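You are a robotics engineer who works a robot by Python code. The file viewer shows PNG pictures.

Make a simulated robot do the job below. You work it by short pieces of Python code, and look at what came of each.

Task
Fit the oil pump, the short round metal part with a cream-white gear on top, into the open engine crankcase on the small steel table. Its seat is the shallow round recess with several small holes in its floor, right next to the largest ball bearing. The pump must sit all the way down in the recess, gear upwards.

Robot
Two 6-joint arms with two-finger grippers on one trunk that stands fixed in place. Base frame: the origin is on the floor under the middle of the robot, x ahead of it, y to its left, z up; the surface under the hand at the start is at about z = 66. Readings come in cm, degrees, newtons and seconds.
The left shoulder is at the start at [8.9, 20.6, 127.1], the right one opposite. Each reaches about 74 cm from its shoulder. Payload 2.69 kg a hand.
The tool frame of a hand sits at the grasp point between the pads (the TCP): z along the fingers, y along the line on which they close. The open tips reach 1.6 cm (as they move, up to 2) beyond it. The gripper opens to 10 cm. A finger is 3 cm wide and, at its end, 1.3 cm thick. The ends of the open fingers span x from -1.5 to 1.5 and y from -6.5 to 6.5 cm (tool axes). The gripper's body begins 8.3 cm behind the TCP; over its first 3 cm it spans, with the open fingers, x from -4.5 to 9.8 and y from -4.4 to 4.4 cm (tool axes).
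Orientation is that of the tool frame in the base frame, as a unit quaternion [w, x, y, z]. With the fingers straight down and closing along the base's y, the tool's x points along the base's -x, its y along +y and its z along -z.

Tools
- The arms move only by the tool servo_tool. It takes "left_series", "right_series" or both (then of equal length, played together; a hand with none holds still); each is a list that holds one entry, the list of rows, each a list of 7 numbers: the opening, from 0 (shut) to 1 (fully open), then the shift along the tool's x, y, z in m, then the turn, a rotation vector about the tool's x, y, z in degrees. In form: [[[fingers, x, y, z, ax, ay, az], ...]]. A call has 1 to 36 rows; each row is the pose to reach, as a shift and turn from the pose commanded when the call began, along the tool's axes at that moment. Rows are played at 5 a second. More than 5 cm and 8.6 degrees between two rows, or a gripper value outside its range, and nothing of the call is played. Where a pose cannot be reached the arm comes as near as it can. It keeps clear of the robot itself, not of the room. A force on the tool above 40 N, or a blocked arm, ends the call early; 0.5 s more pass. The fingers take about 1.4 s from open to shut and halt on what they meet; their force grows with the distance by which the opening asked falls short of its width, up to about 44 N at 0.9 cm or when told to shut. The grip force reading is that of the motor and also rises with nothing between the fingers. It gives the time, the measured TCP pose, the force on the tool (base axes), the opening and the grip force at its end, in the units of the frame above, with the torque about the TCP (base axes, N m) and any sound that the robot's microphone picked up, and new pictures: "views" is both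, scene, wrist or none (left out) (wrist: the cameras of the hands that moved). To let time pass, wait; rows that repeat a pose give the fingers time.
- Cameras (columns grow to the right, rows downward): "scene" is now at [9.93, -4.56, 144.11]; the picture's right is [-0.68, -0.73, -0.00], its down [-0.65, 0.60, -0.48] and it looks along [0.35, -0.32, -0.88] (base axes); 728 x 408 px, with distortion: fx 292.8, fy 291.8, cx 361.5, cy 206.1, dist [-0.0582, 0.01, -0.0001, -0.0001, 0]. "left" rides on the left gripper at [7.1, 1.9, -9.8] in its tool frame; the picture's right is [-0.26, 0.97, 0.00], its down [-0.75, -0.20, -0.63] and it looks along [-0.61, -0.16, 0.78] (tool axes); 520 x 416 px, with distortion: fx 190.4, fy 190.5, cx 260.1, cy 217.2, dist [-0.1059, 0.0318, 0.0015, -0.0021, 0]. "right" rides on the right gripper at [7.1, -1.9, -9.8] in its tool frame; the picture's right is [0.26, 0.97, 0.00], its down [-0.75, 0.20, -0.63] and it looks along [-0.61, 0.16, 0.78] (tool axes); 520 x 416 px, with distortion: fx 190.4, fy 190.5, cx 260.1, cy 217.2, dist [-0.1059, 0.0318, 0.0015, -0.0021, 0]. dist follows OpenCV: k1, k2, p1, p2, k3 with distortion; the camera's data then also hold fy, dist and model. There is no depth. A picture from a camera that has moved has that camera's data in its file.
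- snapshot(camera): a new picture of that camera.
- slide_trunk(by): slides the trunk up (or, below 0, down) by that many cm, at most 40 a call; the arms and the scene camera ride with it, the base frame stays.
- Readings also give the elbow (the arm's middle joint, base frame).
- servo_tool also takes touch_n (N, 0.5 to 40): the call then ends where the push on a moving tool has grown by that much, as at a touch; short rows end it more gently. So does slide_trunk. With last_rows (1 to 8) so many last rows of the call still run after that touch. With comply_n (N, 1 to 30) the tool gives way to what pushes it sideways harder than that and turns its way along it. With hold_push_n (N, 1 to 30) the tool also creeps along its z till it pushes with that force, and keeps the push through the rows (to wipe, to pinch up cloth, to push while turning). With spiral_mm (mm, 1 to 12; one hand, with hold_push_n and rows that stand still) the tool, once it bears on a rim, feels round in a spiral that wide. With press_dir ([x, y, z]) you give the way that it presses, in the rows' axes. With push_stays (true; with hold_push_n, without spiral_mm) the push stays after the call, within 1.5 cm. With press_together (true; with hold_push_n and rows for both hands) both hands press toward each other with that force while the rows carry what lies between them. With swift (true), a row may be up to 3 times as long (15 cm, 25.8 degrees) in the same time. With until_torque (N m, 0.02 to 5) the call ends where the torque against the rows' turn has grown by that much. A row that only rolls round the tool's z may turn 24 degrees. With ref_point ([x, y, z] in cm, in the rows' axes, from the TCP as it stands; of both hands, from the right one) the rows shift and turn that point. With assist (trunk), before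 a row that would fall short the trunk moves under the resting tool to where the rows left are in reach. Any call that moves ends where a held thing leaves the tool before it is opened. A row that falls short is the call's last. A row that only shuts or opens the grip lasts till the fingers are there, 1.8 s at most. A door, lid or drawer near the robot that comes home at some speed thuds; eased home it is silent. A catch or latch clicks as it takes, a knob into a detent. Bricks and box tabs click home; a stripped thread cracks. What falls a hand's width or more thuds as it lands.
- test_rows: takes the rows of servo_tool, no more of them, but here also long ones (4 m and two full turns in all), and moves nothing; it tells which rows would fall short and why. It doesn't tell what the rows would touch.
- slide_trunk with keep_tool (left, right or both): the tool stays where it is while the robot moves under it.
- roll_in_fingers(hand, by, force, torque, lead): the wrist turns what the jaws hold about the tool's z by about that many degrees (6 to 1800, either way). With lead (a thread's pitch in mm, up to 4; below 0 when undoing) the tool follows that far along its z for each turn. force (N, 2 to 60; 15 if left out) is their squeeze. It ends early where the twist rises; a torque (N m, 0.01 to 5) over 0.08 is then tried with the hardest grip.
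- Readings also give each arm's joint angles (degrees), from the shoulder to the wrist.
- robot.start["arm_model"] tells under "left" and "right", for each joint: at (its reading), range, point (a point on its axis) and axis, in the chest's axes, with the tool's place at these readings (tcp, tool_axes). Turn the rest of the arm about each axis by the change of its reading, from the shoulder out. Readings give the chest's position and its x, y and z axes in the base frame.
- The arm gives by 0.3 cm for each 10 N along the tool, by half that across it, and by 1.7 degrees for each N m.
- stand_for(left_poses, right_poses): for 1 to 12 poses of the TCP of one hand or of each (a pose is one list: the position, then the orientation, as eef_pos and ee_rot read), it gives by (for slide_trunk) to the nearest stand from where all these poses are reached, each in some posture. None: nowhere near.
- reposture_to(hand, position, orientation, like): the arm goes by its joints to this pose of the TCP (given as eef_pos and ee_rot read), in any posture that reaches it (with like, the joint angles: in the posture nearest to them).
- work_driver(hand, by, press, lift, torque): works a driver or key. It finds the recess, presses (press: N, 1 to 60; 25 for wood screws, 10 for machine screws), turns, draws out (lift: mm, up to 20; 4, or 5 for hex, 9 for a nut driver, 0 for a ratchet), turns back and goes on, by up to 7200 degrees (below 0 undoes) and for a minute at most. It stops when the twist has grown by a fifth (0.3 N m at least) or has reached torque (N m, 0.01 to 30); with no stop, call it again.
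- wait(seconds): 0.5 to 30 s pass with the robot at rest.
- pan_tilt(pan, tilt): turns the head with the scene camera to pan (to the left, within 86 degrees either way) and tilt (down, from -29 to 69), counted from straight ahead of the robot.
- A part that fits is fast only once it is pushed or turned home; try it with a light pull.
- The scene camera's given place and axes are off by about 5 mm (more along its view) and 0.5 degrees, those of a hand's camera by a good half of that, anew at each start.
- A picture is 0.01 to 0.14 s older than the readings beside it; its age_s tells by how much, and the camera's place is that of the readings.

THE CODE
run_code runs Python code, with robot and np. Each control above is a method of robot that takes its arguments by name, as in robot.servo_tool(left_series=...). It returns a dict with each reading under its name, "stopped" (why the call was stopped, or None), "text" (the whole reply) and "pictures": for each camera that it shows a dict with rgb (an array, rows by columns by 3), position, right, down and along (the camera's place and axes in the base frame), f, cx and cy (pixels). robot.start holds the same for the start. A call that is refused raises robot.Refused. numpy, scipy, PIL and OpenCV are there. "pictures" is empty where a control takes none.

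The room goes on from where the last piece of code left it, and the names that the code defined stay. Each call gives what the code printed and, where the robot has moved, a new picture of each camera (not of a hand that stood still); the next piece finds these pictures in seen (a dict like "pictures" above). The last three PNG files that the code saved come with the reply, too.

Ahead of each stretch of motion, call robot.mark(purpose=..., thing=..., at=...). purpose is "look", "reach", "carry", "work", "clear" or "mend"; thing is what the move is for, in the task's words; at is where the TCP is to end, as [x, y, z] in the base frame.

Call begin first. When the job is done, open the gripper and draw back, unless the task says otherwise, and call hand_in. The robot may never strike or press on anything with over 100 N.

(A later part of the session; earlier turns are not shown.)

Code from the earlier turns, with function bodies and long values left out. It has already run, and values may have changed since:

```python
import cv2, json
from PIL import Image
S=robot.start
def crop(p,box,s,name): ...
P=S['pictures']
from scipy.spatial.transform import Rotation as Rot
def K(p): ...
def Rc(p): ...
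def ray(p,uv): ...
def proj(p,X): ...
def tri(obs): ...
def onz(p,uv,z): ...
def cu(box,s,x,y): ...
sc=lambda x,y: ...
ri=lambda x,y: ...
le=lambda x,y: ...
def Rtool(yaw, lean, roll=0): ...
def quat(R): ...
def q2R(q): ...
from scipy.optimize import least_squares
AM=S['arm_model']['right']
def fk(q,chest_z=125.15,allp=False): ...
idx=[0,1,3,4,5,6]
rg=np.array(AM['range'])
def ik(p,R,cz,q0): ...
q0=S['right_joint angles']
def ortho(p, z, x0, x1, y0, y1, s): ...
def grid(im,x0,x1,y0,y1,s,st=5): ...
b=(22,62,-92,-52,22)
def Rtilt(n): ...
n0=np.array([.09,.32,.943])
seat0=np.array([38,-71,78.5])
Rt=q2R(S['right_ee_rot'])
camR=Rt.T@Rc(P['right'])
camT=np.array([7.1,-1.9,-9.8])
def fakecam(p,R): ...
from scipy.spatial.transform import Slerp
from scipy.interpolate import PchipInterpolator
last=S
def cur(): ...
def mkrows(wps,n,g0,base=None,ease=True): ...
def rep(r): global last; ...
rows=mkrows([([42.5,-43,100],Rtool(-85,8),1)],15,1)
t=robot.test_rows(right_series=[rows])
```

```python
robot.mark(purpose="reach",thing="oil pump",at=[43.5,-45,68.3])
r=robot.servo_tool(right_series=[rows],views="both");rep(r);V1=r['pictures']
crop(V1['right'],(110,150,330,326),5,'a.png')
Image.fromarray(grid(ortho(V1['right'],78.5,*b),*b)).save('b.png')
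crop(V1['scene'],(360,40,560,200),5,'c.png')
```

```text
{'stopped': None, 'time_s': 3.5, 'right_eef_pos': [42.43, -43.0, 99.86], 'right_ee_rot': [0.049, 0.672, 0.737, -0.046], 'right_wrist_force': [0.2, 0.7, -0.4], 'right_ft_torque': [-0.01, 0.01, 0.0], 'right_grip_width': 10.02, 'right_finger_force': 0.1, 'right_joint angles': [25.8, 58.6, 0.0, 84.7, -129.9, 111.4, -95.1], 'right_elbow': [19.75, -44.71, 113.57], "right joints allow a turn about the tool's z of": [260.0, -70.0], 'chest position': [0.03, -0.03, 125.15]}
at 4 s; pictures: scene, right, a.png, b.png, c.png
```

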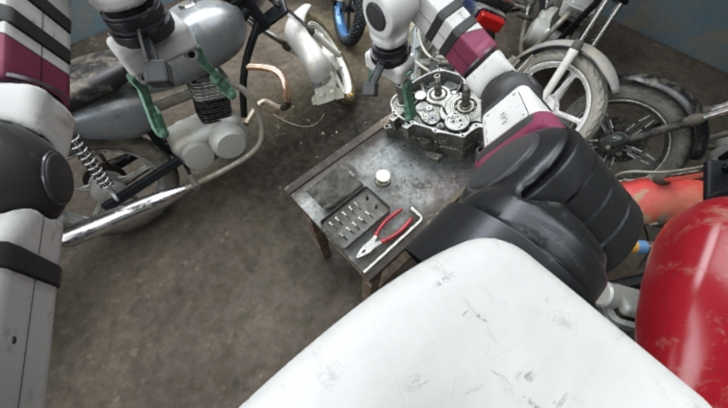

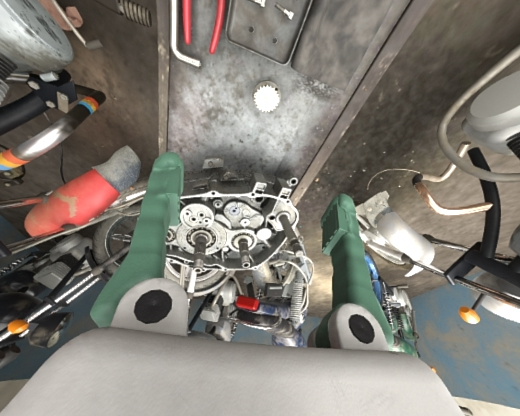

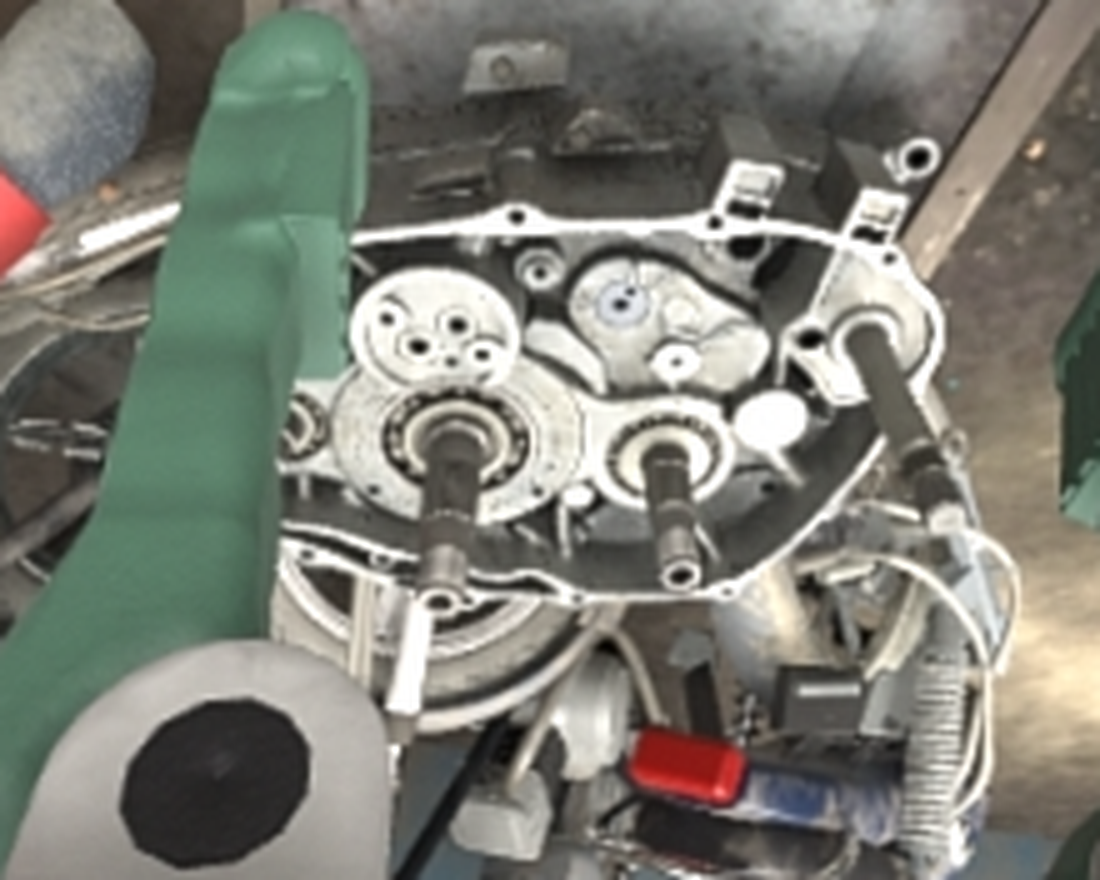

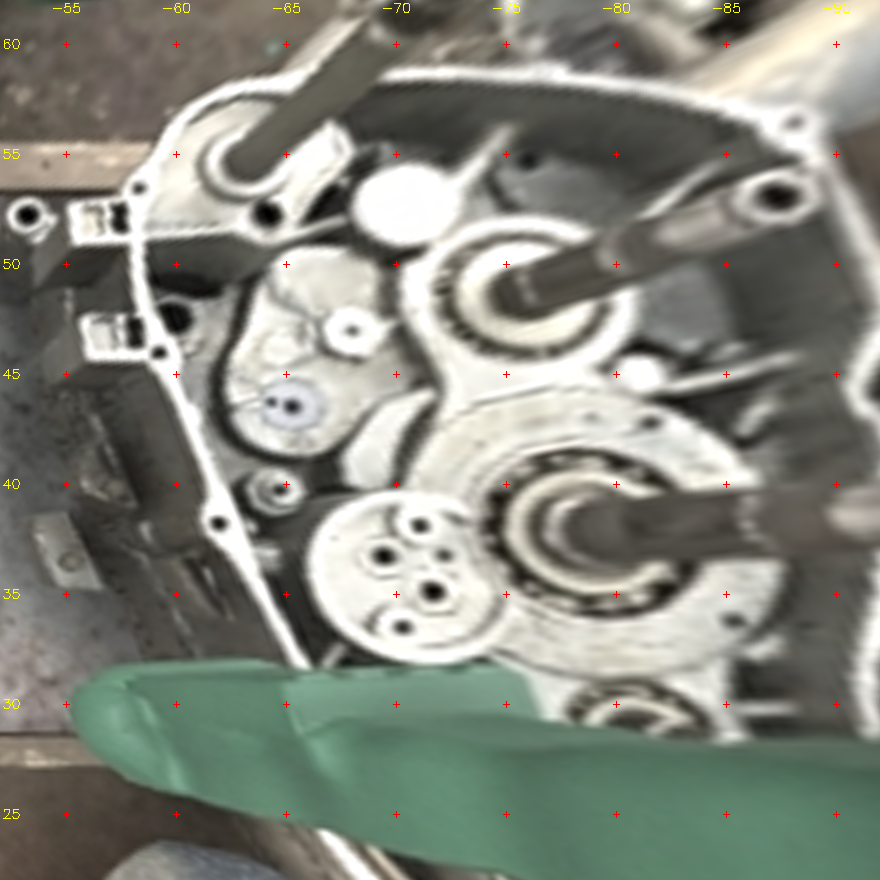

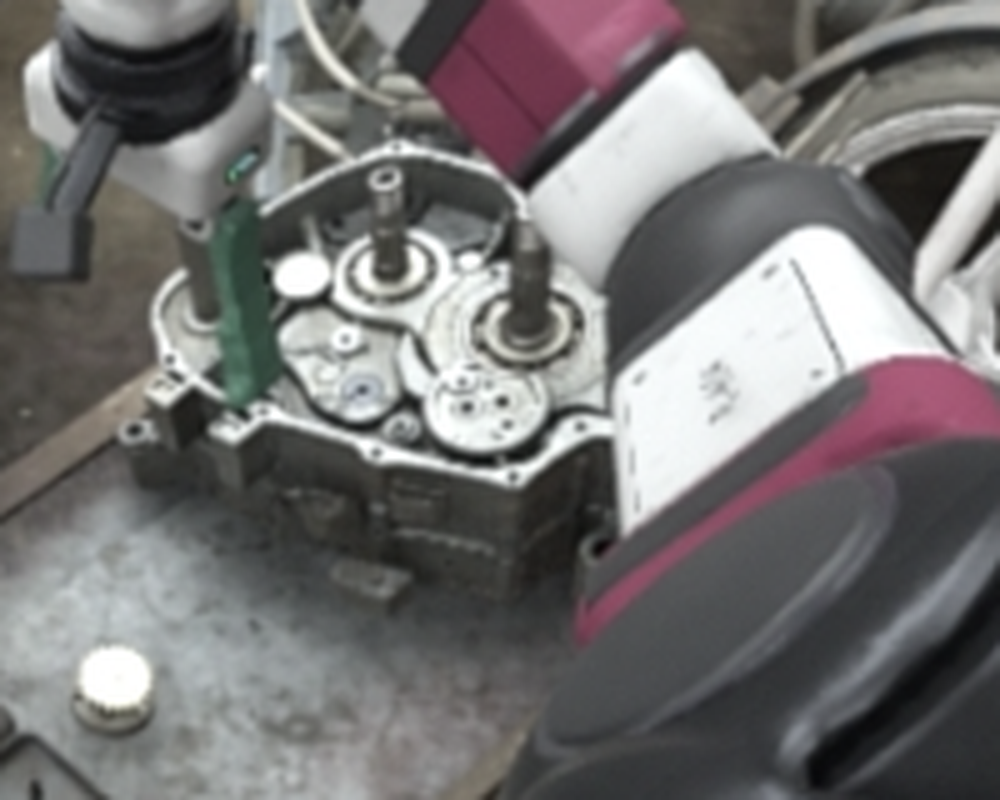

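```python
def refine(p,uv,rad=2.2):
    g=p['rgb'].astype(float).mean(2);u,v=uv
    for _ in range(5):
        x0,y0=int(round(u)),int(round(v));X,Y=np.meshgrid(np.arange(max(0,x0-5),x0+6),np.arange(y0-5,y0+6))
        w=np.clip(rad+.5-np.hypot(X-u,Y-v),0,1);a=g[Y,X];m=w>0.3
        th=a[m].min()+0.65*(np.percentile(a[m],90)-a[m].min());ww=w*np.clip(th-a,0,None)
        u,v=(ww*X).sum()/ww.sum(),(ww*Y).sum()/ww.sum()
    return (u,v) if np.hypot(u-uv[0],v-uv[1])<0.9 else uv
views={'R0':('r',P['right']),'L0':('l',P['left']),'S1':('s',V1['scene']),'R1':('r',V1['right'])}
r9=lambda x,y:cu((0,115),9,x,y);r4=lambda x,y:cu((0,60),4,x,y);l4=lambda x,y:cu((0,40),4,x,y);v5=lambda x,y:cu((110,150),5,x,y);s5=lambda x,y:cu((360,40),5,x,y)
F={'h1':{'R0':r9(415,276),'R1':v5(387,319),'S1':s5(508,425)},
'h2':{'R0':r9(370,330),'R1':v5(417,345),'S1':s5(501,400)},
'h3':{'R0':r9(516,410),'R1':v5(457,324),'S1':s5(467,406)},
'h4':{'R0':r9(379,396),'R1':v5(451,361),'S1':s5(481,384)},
'h5':{'R0':r9(466,468),'R1':v5(483,355),'S1':s5(460,381)},
'blue':{'R0':r9(782,640),'R1':v5(621,304),'S1':s5(362,390),'L0':l4(137,446)},
'boss':{'R0':r9(764,513),'R1':v5(538,272),'L0':l4(68,380)},
'rimA':{'R0':r9(903,541),'R1':v5(516,216),'S1':s5(376,453),'L0':l4(58,341)},
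'rimB':{'R0':r9(543,172),'S1':s5(513,476)},
'rimC':{'R0':r4(479,579),'R1':v5(716,221),'S1':s5(261,411),'L0':l4(236,457)},
'rimD':{'R0':r4(514,662),'R1':v5(889,258),'S1':s5(169,359),'L0':l4(346,553)},
'hex':{'R0':r9(713,753),'R1':v5(677,362),'S1':s5(345,339),'L0':l4(155,507)},
'rimE':{'R0':r4(40,662),'R1':v5(727,592),'S1':s5(396,147),'L0':l4(59,663)},
'lug':{'R1':v5(917,157),'S1':s5(134,430),'L0':l4(436,527)},
'mtop':{'R0':r4(98,688),'R1':v5(680,573),'S1':s5(385,180)},
'ctop':{'R1':v5(439,601),'S1':s5(523,213)},
}
for k in F:
    for v in F[k]: F[k][v]=refine(views[v][1],F[k][v])
F['pump']={'R0':cu((180,158),18,385,421),'L0':l4(496,301),'S1':cu((365,160),22,405,343),'R1':refine(V1['right'],(266.3,97.5))}
def corr(p,c):
    d=dict(p);R=Rc(p);M=R@Rot.from_rotvec(np.radians(c[3:])).as_matrix()
    d.update(position=np.array(p['position'])+R@c[:3],right=M[:,0],down=M[:,1],along=M[:,2]);return d
def BA(show=True):
    ks=list(F);X0=np.array([tri([(views[v][1],uv) for v,uv in F[k].items()])[0] for k in ks]);ci={'r':0,'l':1,'s':2}
    sig=np.r_[[.2,.2,.3],[.25]*3,[.2,.2,.3],[.25]*3,[.4,.4,.7],[.45]*3]
    def f(x):
        C=x[:18].reshape(3,6);X=x[18:].reshape(-1,3);out=[x[:18]/sig]
        for v,(c,p) in views.items():
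            ii=[i for i,k in enumerate(ks) if v in F[k]]
            if ii: out.append(((proj(corr(p,C[ci[c]]),X[ii])-np.array([F[ks[i]][v] for i in ii]))/.3).ravel())
        return np.concatenate(out)
    r=least_squares(f,np.r_[np.zeros(18),X0.ravel()],loss='soft_l1',f_scale=2)
    sd=np.sqrt(np.diag(np.linalg.inv(r.jac.T@r.jac)));C=r.x[:18].reshape(3,6);X=dict(zip(ks,r.x[18:].reshape(-1,3)))
    if show:
        print(C.round(2),sd[:6].round(2))
        for i,k in enumerate(ks): print(k,X[k].round(2),sd[18+3*i:21+3*i].round(2),{v:round(float(np.linalg.norm(proj(corr(views[v][1],C[ci[views[v][0]]]),X[k])[0]-F[k][v])),1) for v in F[k]})
    return C,X
C,X=BA()
def plane(ps):
    ps=np.array(ps);c=ps.mean(0);n=np.linalg.svd(ps-c)[2][2];n*=np.sign(n[2]);return n,c,((ps-c)@n).round(2)
print(plane([X[k] for k in('rimA','rimB','rimC','rimD','rimE')]))
crop(V1['right'],(244,75,290,121),18,'a.png')
crop(V1['right'],(172,195,222,240),18,'b.png')
crop(P['left'],(104,94,146,136),18,'c.png')
```

```text
[[-0.07  0.29  0.47 -0.16 -0.04 -0.19]
 [ 0.03 -0.16 -0.19  0.28 -0.15  0.1 ]
 [-0.13  0.19 -0.27 -0.22  0.32 -0.04]] [0.11 0.19 0.2  0.16 0.14 0.16]
h1 [ 34.41 -66.39  82.33] [0.09 0.15 0.35] {'R0': 0.2, 'R1': 0.3, 'S1': 0.3}
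h2 [ 35.8  -67.74  82.22] [0.09 0.17 0.35] {'R0': 0.1, 'R1': 0.2, 'S1': 0.3}
h3 [ 37.15 -66.4   81.7 ] [0.09 0.16 0.36] {'R0': 0.1, 'R1': 0.1, 'S1': 0.3}
h4 [ 37.27 -68.33  82.1 ] [0.1  0.18 0.36] {'R0': 0.2, 'R1': 0.2, 'S1': 1.2}
h5 [ 38.44 -67.35  82.12] [0.1  0.17 0.36] {'R0': 0.1, 'R1': 0.1, 'S1': 0.2}
blue [ 43.58 -65.39  78.96] [0.1  0.17 0.37] {'R0': 0.1, 'R1': 0.1, 'S1': 0.2, 'L0': 0.1}
boss [ 39.8  -64.23  79.59] [0.09 0.15 0.37] {'R0': 0.1, 'R1': 0.3, 'L0': 0.2}
rimA [ 38.48 -59.85  81.49] [0.08 0.12 0.35] {'R0': 0.0, 'R1': 0.1, 'S1': 0.1, 'L0': 0.1}
rimB [ 31.33 -62.37  83.47] [0.36 0.69 0.79] {'R0': 0.1, 'S1': 0.2}
rimC [ 45.76 -58.5   80.15] [0.1  0.13 0.36] {'R0': 0.2, 'R1': 0.2, 'S1': 0.4, 'L0': 0.1}
rimD [ 53.46 -58.91  78.53] [0.15 0.18 0.4 ] {'R0': 0.7, 'R1': 0.2, 'S1': 0.6, 'L0': 0.5}
hex [ 46.82 -67.4   79.61] [0.12 0.19 0.37] {'R0': 0.2, 'R1': 0.1, 'S1': 0.1, 'L0': 0.1}
rimE [ 53.48 -78.95  84.08] [0.17 0.28 0.37] {'R0': 0.2, 'R1': 0.1, 'S1': 0.2, 'L0': 0.2}
lug [ 55.02 -57.94  71.81] [0.17 0.23 0.47] {'R1': 0.1, 'S1': 0.0, 'L0': 0.1}
mtop [ 48.76 -70.41  88.55] [0.15 0.21 0.33] {'R0': 0.1, 'R1': 0.2, 'S1': 0.3}
ctop [ 39.48 -69.7   92.25] [0.11 0.27 0.33] {'R1': 0.2, 'S1': 0.3}
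pump [ 42.88 -44.35  69.06] [0.09 0.09 0.42] {'R0': 0.6, 'L0': 0.2, 'S1': 0.3, 'R1': 0.4}
(array([0.16804521, 0.25643026, 0.9518426 ]), array([ 44.50053221, -63.71756271,  81.54337322]), array([-0.08, -0.03,  0.23, -0.13,  0.01]))
at 4 s; pictures: a.png, b.png, c.png
```

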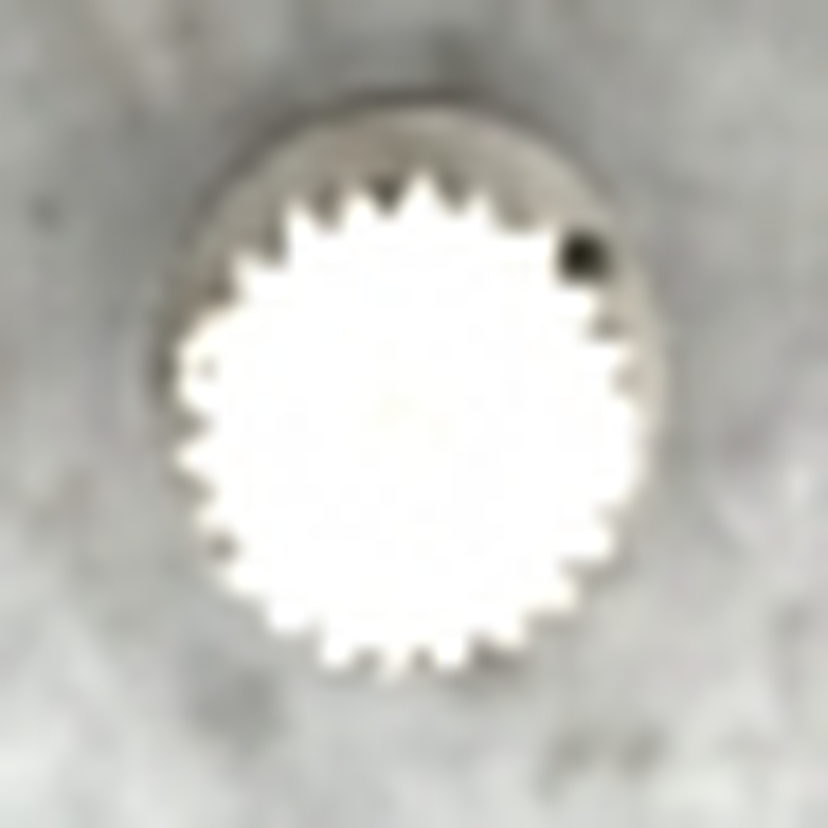

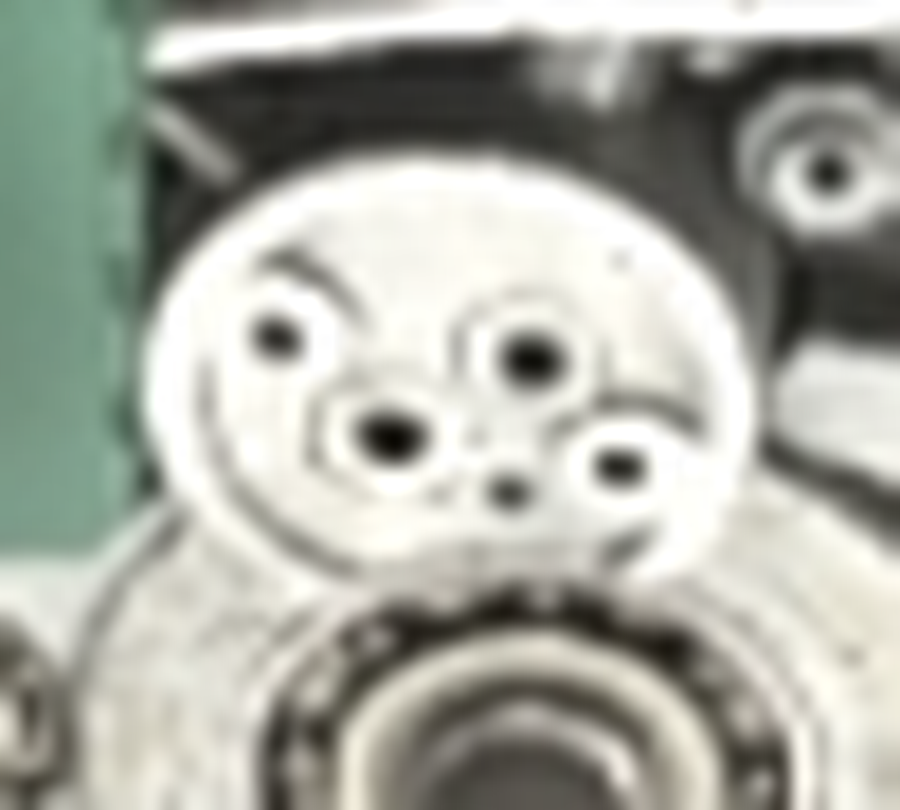

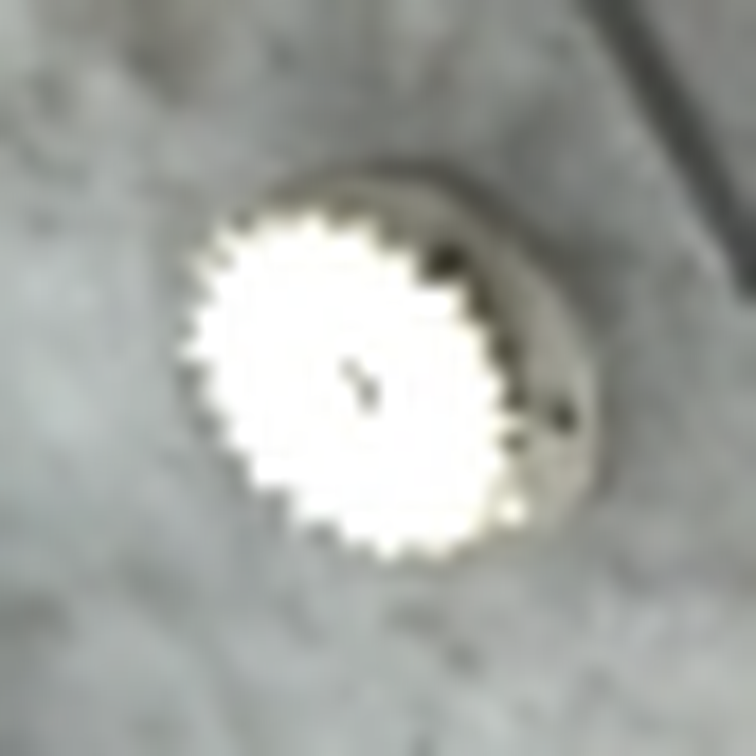

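```python
nrm=plane([X[k] for k in('rimA','rimB','rimC','rimD','rimE')])[0];seat=np.array([36.4,-66.6,82.2])
def orthoP(p,c,R,h,s,gam=1):
    a=h-(np.arange(int(2*h*s))+.5)/s;A,B=np.meshgrid(a,a,indexing='ij')
    W=c+A.reshape(-1,1)*R[:,0]+B.reshape(-1,1)*R[:,1];uv=proj(p,W).reshape(*A.shape,2).astype(np.float32)
    im=cv2.remap(p['rgb'],uv[...,0],uv[...,1],cv2.INTER_CUBIC);im=(255*(im/255.)**gam).astype(np.uint8)
    for i in range(-int(h),int(h)+1):
        for j in range(-int(h),int(h)+1): cv2.drawMarker(im,(int((h-j)*s),int((h-i)*s)),(255,0,0) if i or j else (0,0,255),0,5 if i or j else 12)
    return im
cv=lambda v:corr(views[v][1],C['rls'.index(views[v][0])])
Image.fromarray(np.hstack([orthoP(cv(v),seat,Rtilt(nrm),5,55,2) for v in('R0','R1','S1')])).save('a.png')
Image.fromarray(np.hstack([orthoP(cv(v),X['pump'],np.eye(3),4,55,1) for v in('R0','R1','L0')])).save('b.png')
for yaw in (-45,-60,-75,-90):
  for lean in (0,8):
    R=Rtilt(nrm)@Rtool(yaw,lean)
    ps=[[42.9,-44.3,68.3]+quat(Rtool(yaw,lean)),list(map(float,seat+2*nrm))+quat(R),list(map(float,seat+9*nrm))+quat(R)]
    print(yaw,lean,robot.stand_for(right_poses=ps)['by'],[ik(seat+2*nrm,R,cz,last['right_joint angles']) for cz in(110,105)])
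```

```text
-45 0 None [(array([  29.2,   70.8,    0. ,   40.9, -140.5,   92.5, -172. ]), 1.44), (array([  31.2,   75.2,    0. ,   44.5, -138.6,   98.8, -172. ]), 1.57)]
-45 8 -20.0 [(array([  23.8,   72.5,    0. ,   46.4, -136. ,   87.4, -171.2]), 0.0), (array([  26.3,   77.1,    0. ,   48.8, -134.1,   93.4, -171.8]), 0.0)]
-60 0 None [(array([  37.1,   69.4,    0. ,   29. , -145.8,   90.7, -165.4]), 0.0), (array([  39.6,   73.3,    0. ,   33.2, -145.5,   97.8, -165.8]), 0.0)]
-60 8 -20.0 [(array([  24.8,   71.7,    0. ,   46.7, -139.2,   88.7, -155.7]), 0.0), (array([  27.4,   76.3,    0. ,   49.3, -137.3,   94.8, -156.5]), 0.0)]
-75 0 None [(array([  37.1,   69.4,    0. ,   29. , -145.8,   90.7, -150.4]), 0.0), (array([  39.6,   73.3,    0. ,   33.2, -145.5,   97.8, -150.8]), 0.0)]
-75 8 -20.0 [(array([  26.5,   70.7,    0. ,   46. , -142.7,   90.2, -140.9]), 0.0), (array([  29.1,   75.2,    0. ,   48.8, -140.9,   96.4, -141.9]), 0.0)]
-90 0 None [(array([  37.1,   69.4,    0. ,   29. , -145.8,   90.7, -135.4]), 0.0), (array([  39.6,   73.3,    0. ,   33.2, -145.5,   97.8, -135.8]), 0.0)]
-90 8 -20.0 [(array([  28.8,   69.6,    0. ,   44.2, -146.2,   91.7, -126.7]), 0.0), (array([  31.4,   74. ,    0. ,   47.3, -144.6,   98.1, -127.9]), 0.0)]
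at 4 s; pictures: scene, a.png, b.png
```

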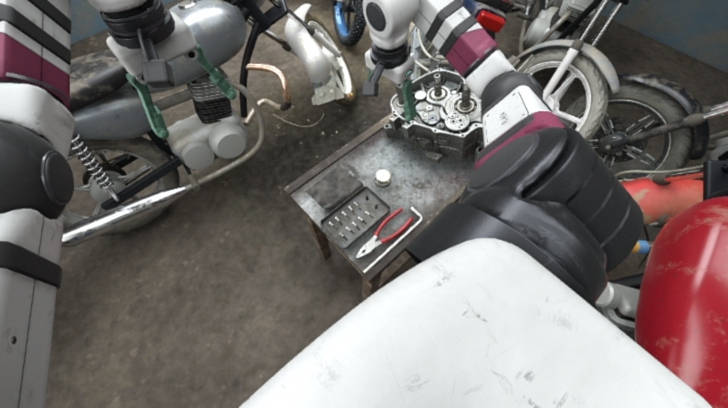

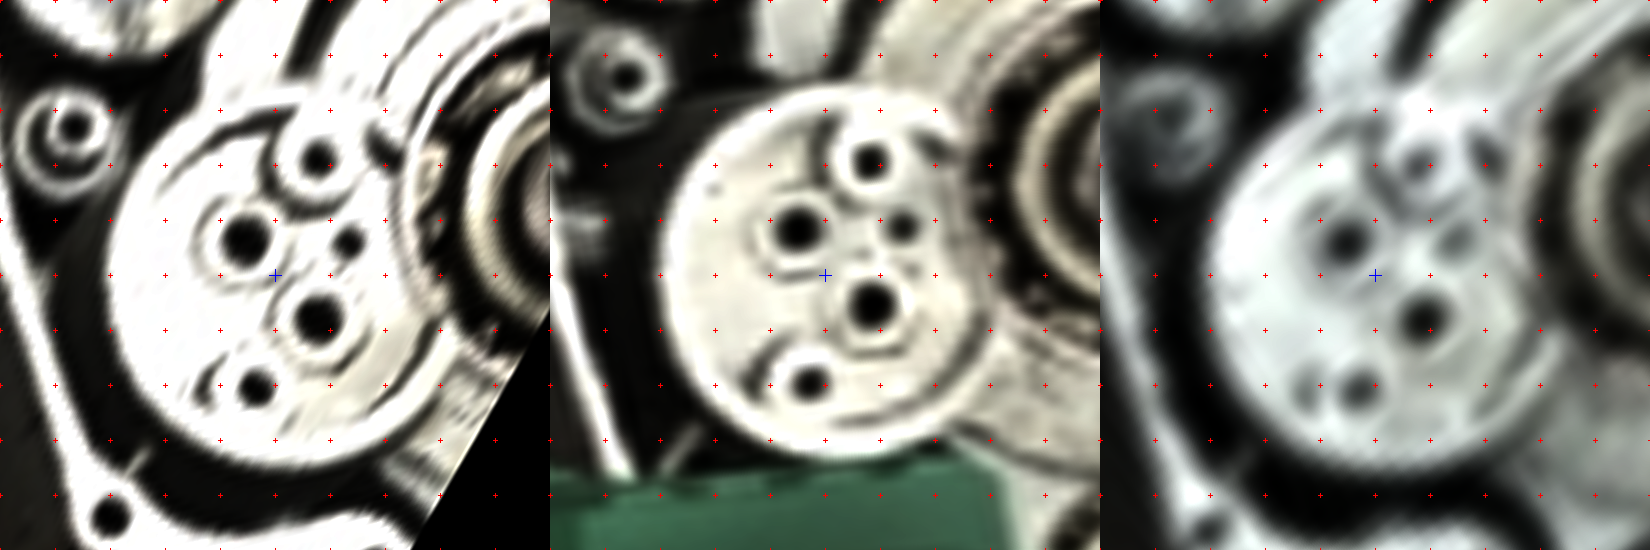

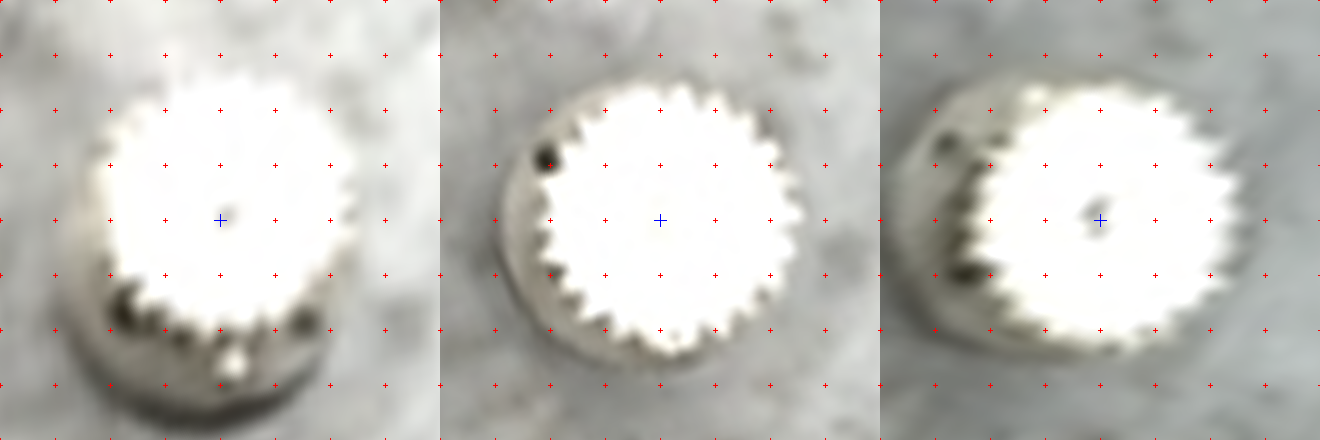

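```python
r=robot.slide_trunk(by=-20);rep(r)
V2={c:robot.snapshot(camera=c)['pictures'][c] for c in('right','scene','left')}
crop(V2['right'],(220,100,310,190),10,'a.png')
crop(V2['right'],(130,220,350,380),5,'b.png')
print(proj(V2['left'],X['pump']),proj(V2['scene'],X['pump']))
u,v=proj(V2['left'],X['pump'])[0].astype(int);crop(V2['left'],(u-25,v-25,u+25,v+25),16,'c.png')
```

```text
{'stopped': None, 'time_s': 6.4, 'right_eef_pos': [42.38, -43.04, 79.94], 'right_ee_rot': [0.05, 0.672, 0.738, -0.046], 'right_wrist_force': [0.0, 0.2, -0.5], 'right_ft_torque': [-0.01, 0.03, -0.02], 'right_grip_width': 10.02, 'right_finger_force': 0.0, 'right_joint angles': [25.9, 58.7, 0.0, 84.5, -129.9, 111.4, -95.3], 'right_elbow': [19.55, -44.88, 93.73], 'chest position': [-0.0, -0.11, 105.1]}
[[ 58.97362523 133.20511406]] [[389.15809877 131.75981397]]
at 6 s; pictures: scene, right, left, a.png, b.png, c.png
```

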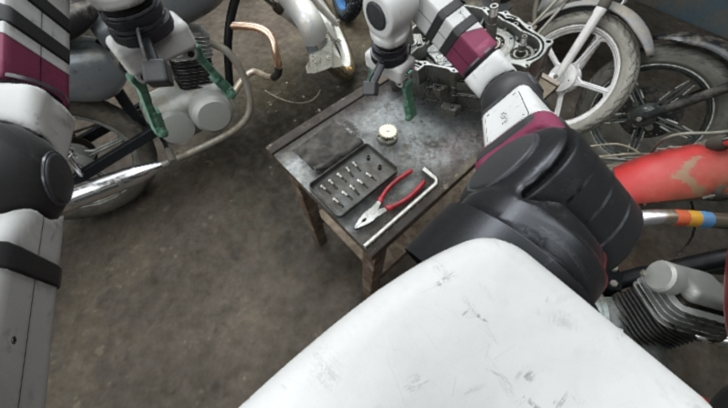

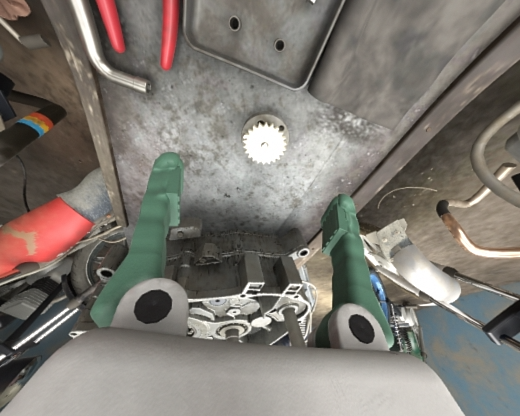

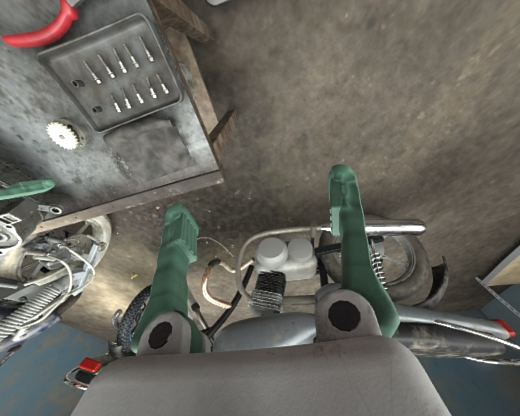

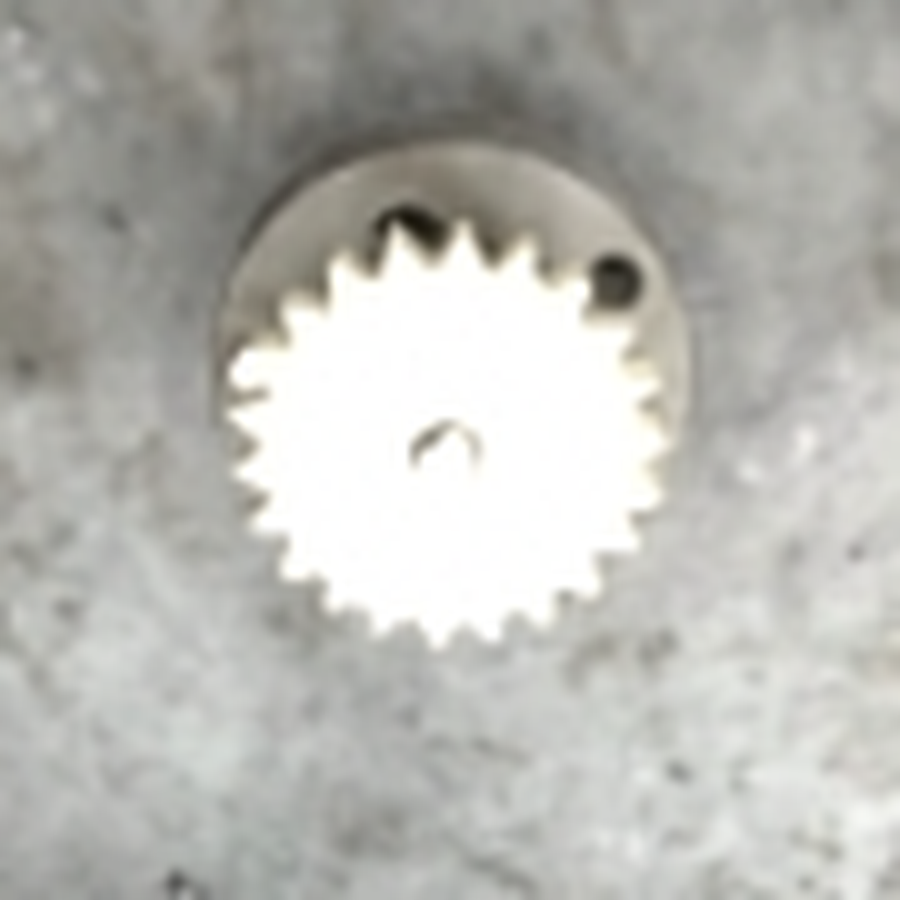

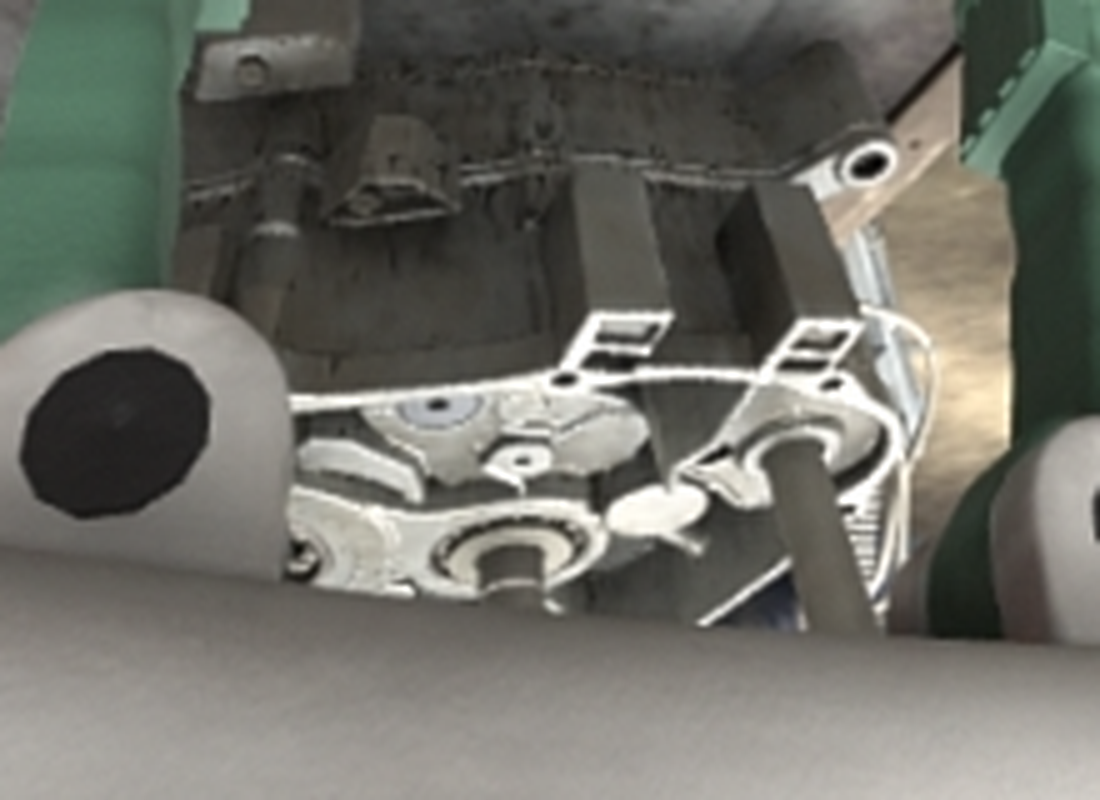

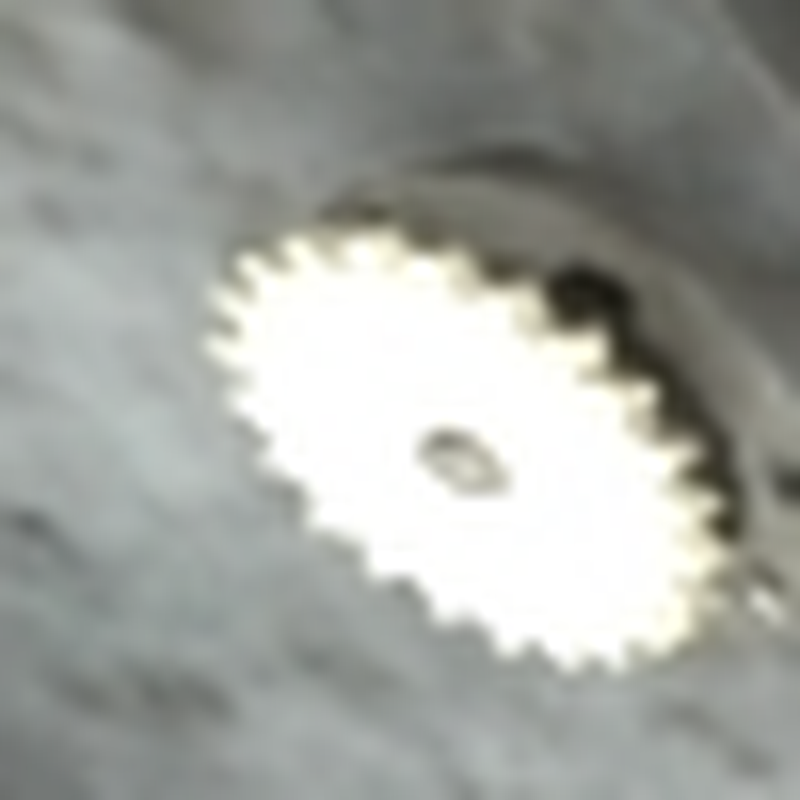

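```python
views.update(R2=('r',V2['right']),L2=('l',V2['left']),S2=('s',V2['scene']))
w5=lambda x,y:cu((130,220),5,x,y)
for k,xy in dict(lug=(868,163),rimC=(565,380),rimD=(832,384),blue=(437,405),hex=(523,461)).items(): F[k]['R2']=refine(V2['right'],w5(*xy))
F['pump']['R2']=cu((220,100),10,447,455);F['pump']['L2']=cu((u-25,v-25),16,462,465);F['pump'].pop('R1')
F['phole']={'R2':cu((220,100),10,614,283),'R1':cu((244,75),18,583,259),'L0':cu((104,94),18,562,416)}
F['nut1']={'R2':refine(V2['right'],(234.5,23),3.5),'L0':refine(P['left'],l4(561,157)),'R0':refine(P['right'],r4(963,422)),'R1':refine(V1['right'],(249,27))}
F['nut2']={'R2':refine(V2['right'],(279.5,45),3.5),'L0':refine(P['left'],l4(597,224)),'R0':refine(P['right'],r4(950,478)),'R1':refine(V1['right'],(275,39.5))}
C,X=BA()
print(plane([X[k] for k in('rimA','rimB','rimC','rimD','rimE')]))
Image.fromarray(np.vstack([np.hstack([orthoP(cv(v),X['pump'],np.eye(3),5,50,1.3) for v in vv]) for vv in(('R0','R1','R2'),('L0','L2','S2'))])).save('a.png')
crop(V2['scene'],(370,116,406,152),24,'b.png')
crop(V2['left'],(38,108,94,160),16,'c.png')
# table height by texture match
def patch(p,c,h=2.5,s=8):
    a=h-(np.arange(int(2*h*s))+.5)/s;A,B=np.meshgrid(a,a,indexing='ij');W=np.array(c)+np.c_[A.ravel(),B.ravel(),0*A.ravel()]
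    uv=proj(p,W).reshape(*A.shape,2).astype(np.float32);g=cv2.remap(p['rgb'].mean(2).astype(np.float32),uv[...,0],uv[...,1],cv2.INTER_CUBIC)
    g=cv2.GaussianBlur(g,(0,0),1.2)-cv2.GaussianBlur(g,(0,0),5);return g/np.linalg.norm(g)
for c in([36,-45],[36,-48],[48.5,-45]):
    zs=np.arange(64.5,68,.05)
    for pr in(('R0','R2'),('R0','R1'),('L0','R2')):
        sc_=[(patch(cv(pr[0]),c+[z])*patch(cv(pr[1]),c+[z])).sum() for z in zs];print(c,pr,zs[np.argmax(sc_)].round(2),max(sc_).round(2))
```

```text
[[ 0.09  0.22  0.35 -0.25 -0.07 -0.11]
 [ 0.29 -0.24 -0.18  0.11 -0.17  0.07]
 [-0.21  0.33 -0.73 -0.21  0.26  0.06]] [0.07 0.16 0.16 0.08 0.12 0.13]
h1 [ 34.44 -66.62  82.07] [0.07 0.11 0.24] {'R0': 0.2, 'R1': 0.3, 'S1': 0.2}
h2 [ 35.85 -67.98  81.95] [0.08 0.12 0.25] {'R0': 0.2, 'R1': 0.2, 'S1': 0.3}
h3 [ 37.21 -66.63  81.43] [0.08 0.12 0.25] {'R0': 0.1, 'R1': 0.1, 'S1': 0.2}
h4 [ 37.33 -68.59  81.84] [0.09 0.13 0.25] {'R0': 0.3, 'R1': 0.2, 'S1': 1.2}
h5 [ 38.52 -67.6   81.85] [0.08 0.13 0.25] {'R0': 0.2, 'R1': 0.1, 'S1': 0.2}
blue [ 43.72 -65.64  78.65] [0.07 0.09 0.22] {'R0': 0.2, 'R1': 0.2, 'S1': 0.1, 'L0': 0.1, 'R2': 0.2}
boss [ 39.91 -64.46  79.27] [0.07 0.1  0.23] {'R0': 0.1, 'R1': 0.3, 'L0': 0.1}
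rimA [ 38.57 -60.03  81.19] [0.06 0.08 0.23] {'R0': 0.0, 'R1': 0.1, 'S1': 0.0, 'L0': 0.1}
rimB [ 31.41 -62.7   83.06] [0.36 0.7  0.77] {'R0': 0.1, 'S1': 0.2}
rimC [ 45.92 -58.7   79.81] [0.06 0.09 0.22] {'R0': 0.3, 'R1': 0.1, 'S1': 0.5, 'L0': 0.0, 'R2': 0.3}
rimD [ 53.59 -58.78  78.64] [0.08 0.12 0.23] {'R0': 1.7, 'R1': 0.2, 'S1': 0.2, 'L0': 0.1, 'R2': 0.3}
hex [ 47.   -67.67  79.32] [0.08 0.1  0.22] {'R0': 0.2, 'R1': 0.1, 'S1': 0.1, 'L0': 0.1, 'R2': 0.0}
rimE [ 53.71 -79.37  83.83] [0.12 0.17 0.24] {'R0': 0.2, 'R1': 0.1, 'S1': 0.2, 'L0': 0.3}
lug [ 55.37 -58.25  71.22] [0.1  0.16 0.26] {'R1': 0.1, 'S1': 0.2, 'L0': 0.4, 'R2': 0.2}
mtop [ 48.95 -70.72  88.36] [0.12 0.16 0.24] {'R0': 0.1, 'R1': 0.3, 'S1': 0.3}
ctop [ 39.55 -69.95  92.13] [0.09 0.24 0.26] {'R1': 0.2, 'S1': 0.3}
pump [ 43.03 -44.39  68.79] [0.05 0.08 0.23] {'R0': 0.2, 'L0': 0.4, 'S1': 0.2, 'R2': 0.1, 'L2': 0.3}
phole [ 44.3  -42.53  67.13] [0.06 0.09 0.32] {'R2': 0.2, 'R1': 0.1, 'L0': 0.4}
nut1 [ 37.09 -35.78  67.16] [0.06 0.05 0.27] {'R2': 0.3, 'L0': 0.2, 'R0': 0.3, 'R1': 2.1}
nut2 [ 41.18 -35.79  67.04] [0.06 0.06 0.28] {'R2': 0.1, 'L0': 0.5, 'R0': 0.1, 'R1': 0.8}
(array([0.14672089, 0.24300628, 0.95886439]), array([ 44.64072756, -63.91510627,  81.30767319]), array([-0.06,  0.03,  0.02,  0.  , -0.  ]))
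[36, -45] ('R0', 'R2') 66.25 0.96
[36, -45] ('R0', 'R1') 66.25 0.95
[36, -45] ('L0', 'R2') 66.3 0.98
[36, -48] ('R0', 'R2') 66.25 0.97
[36, -48] ('R0', 'R1') 66.3 0.95
[36, -48] ('L0', 'R2') 66.45 0.96
[48.5, -45] ('R0', 'R2') 66.55 0.53
[48.5, -45] ('R0', 'R1') 66.55 0.59
[48.5, -45] ('L0', 'R2') 66.15 0.89
at 6 s; pictures: a.png, b.png, c.png
```

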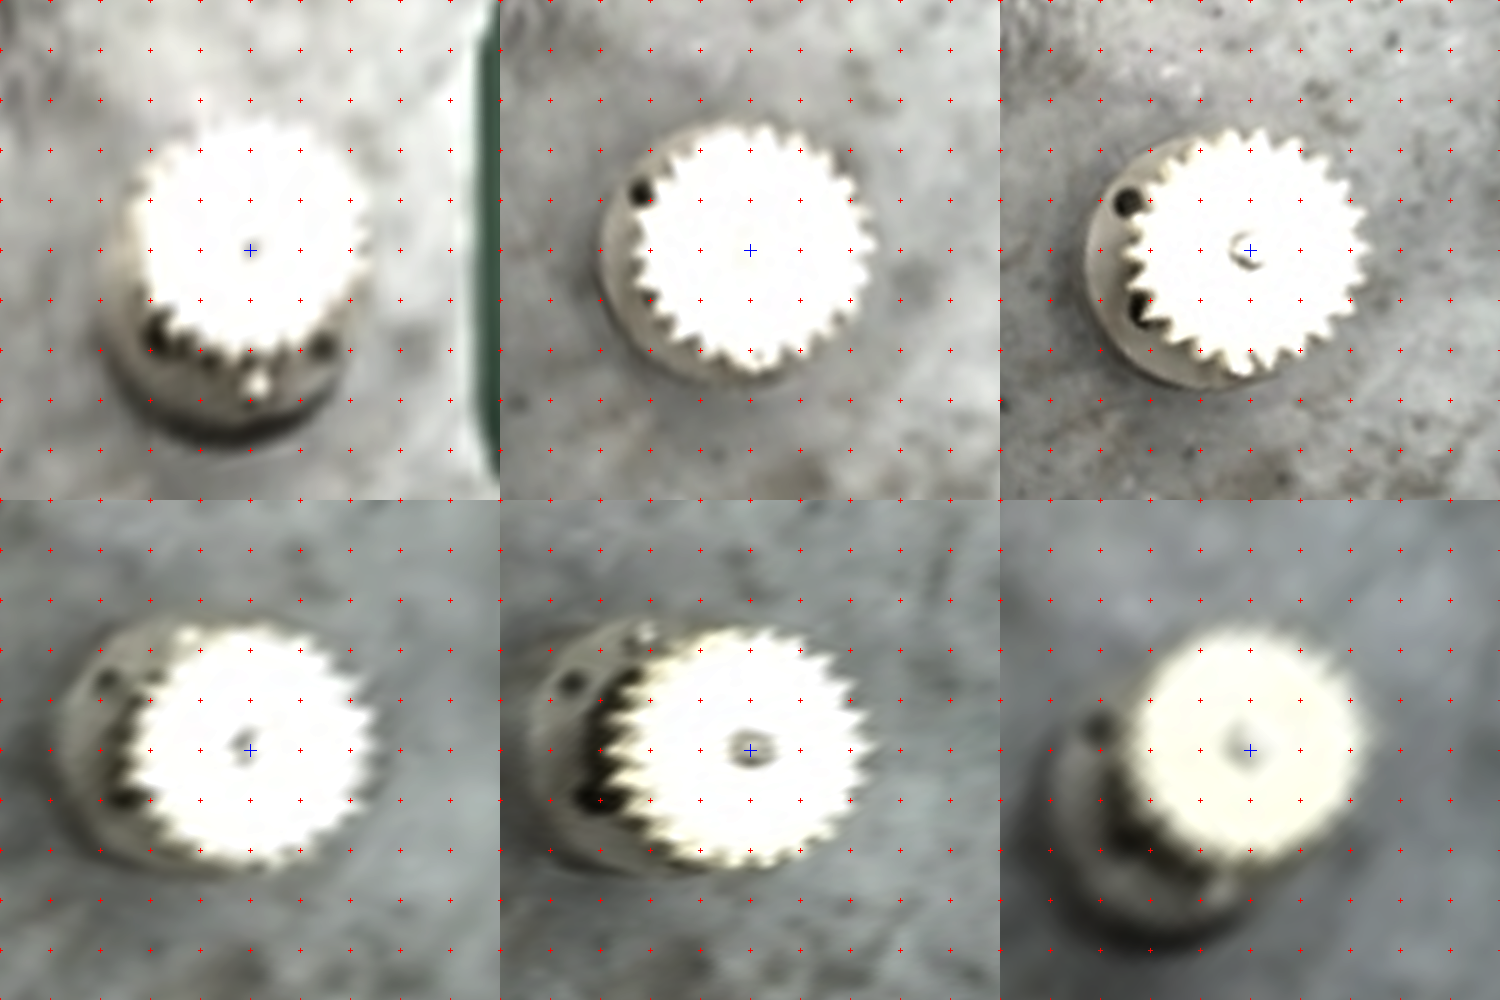

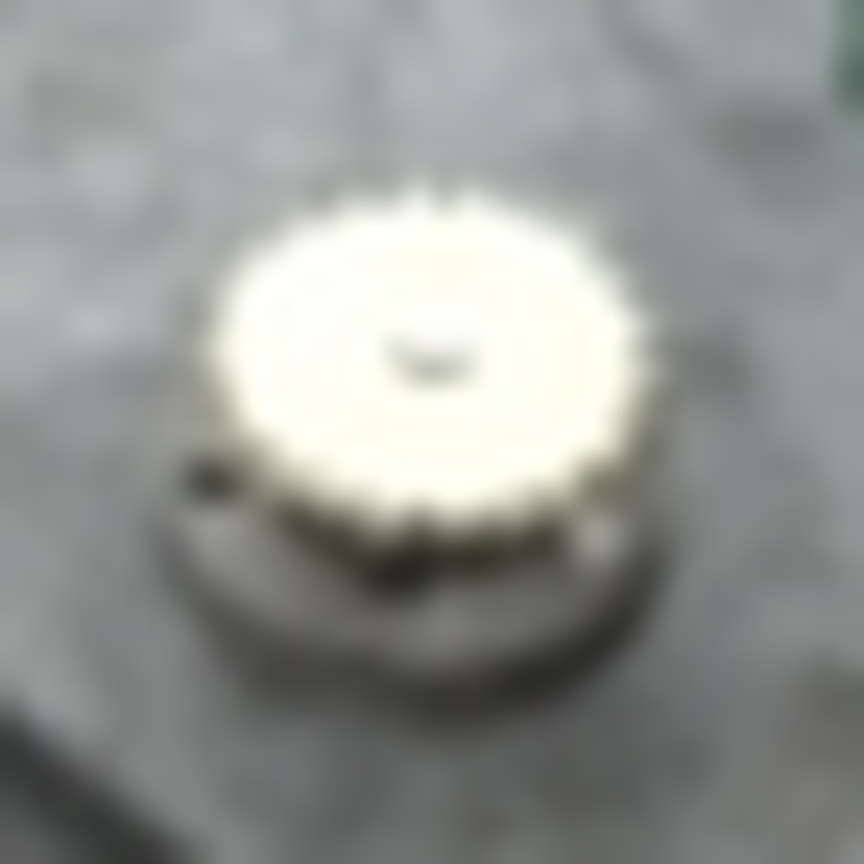

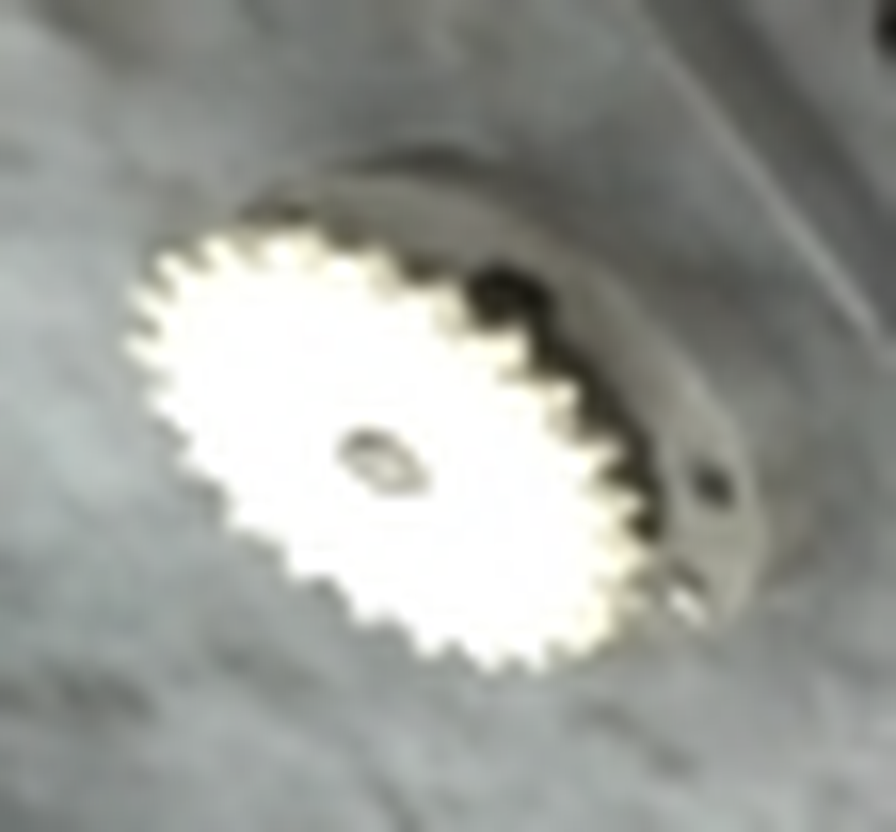

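```python
def cr(p,box,s): 
    im=Image.fromarray(p['rgb']).crop(box); return np.array(im.resize((im.width*s,im.height*s),Image.LANCZOS))
g=lambda a:(255*(a/255.)**.7).astype(np.uint8)
Image.fromarray(g(np.hstack([cr(V2['right'],(130,145,200,245),9),cr(V2['left'],(145,195,215,295),9)]))).save('a.png')
Image.fromarray(g(cr(V2['scene'],(100,20,260,150),7))).save('b.png')
Image.fromarray(np.vstack([np.hstack([orthoP(cv(v),np.array([43.03,-44.39,67.0]),np.eye(3),4,60,1.3) for v in vv]) for vv in(('R0','R1','R2'),('L0','L2','S2'))])).save('c.png')
```

```text
at 6 s; pictures: a.png, b.png, c.png
```

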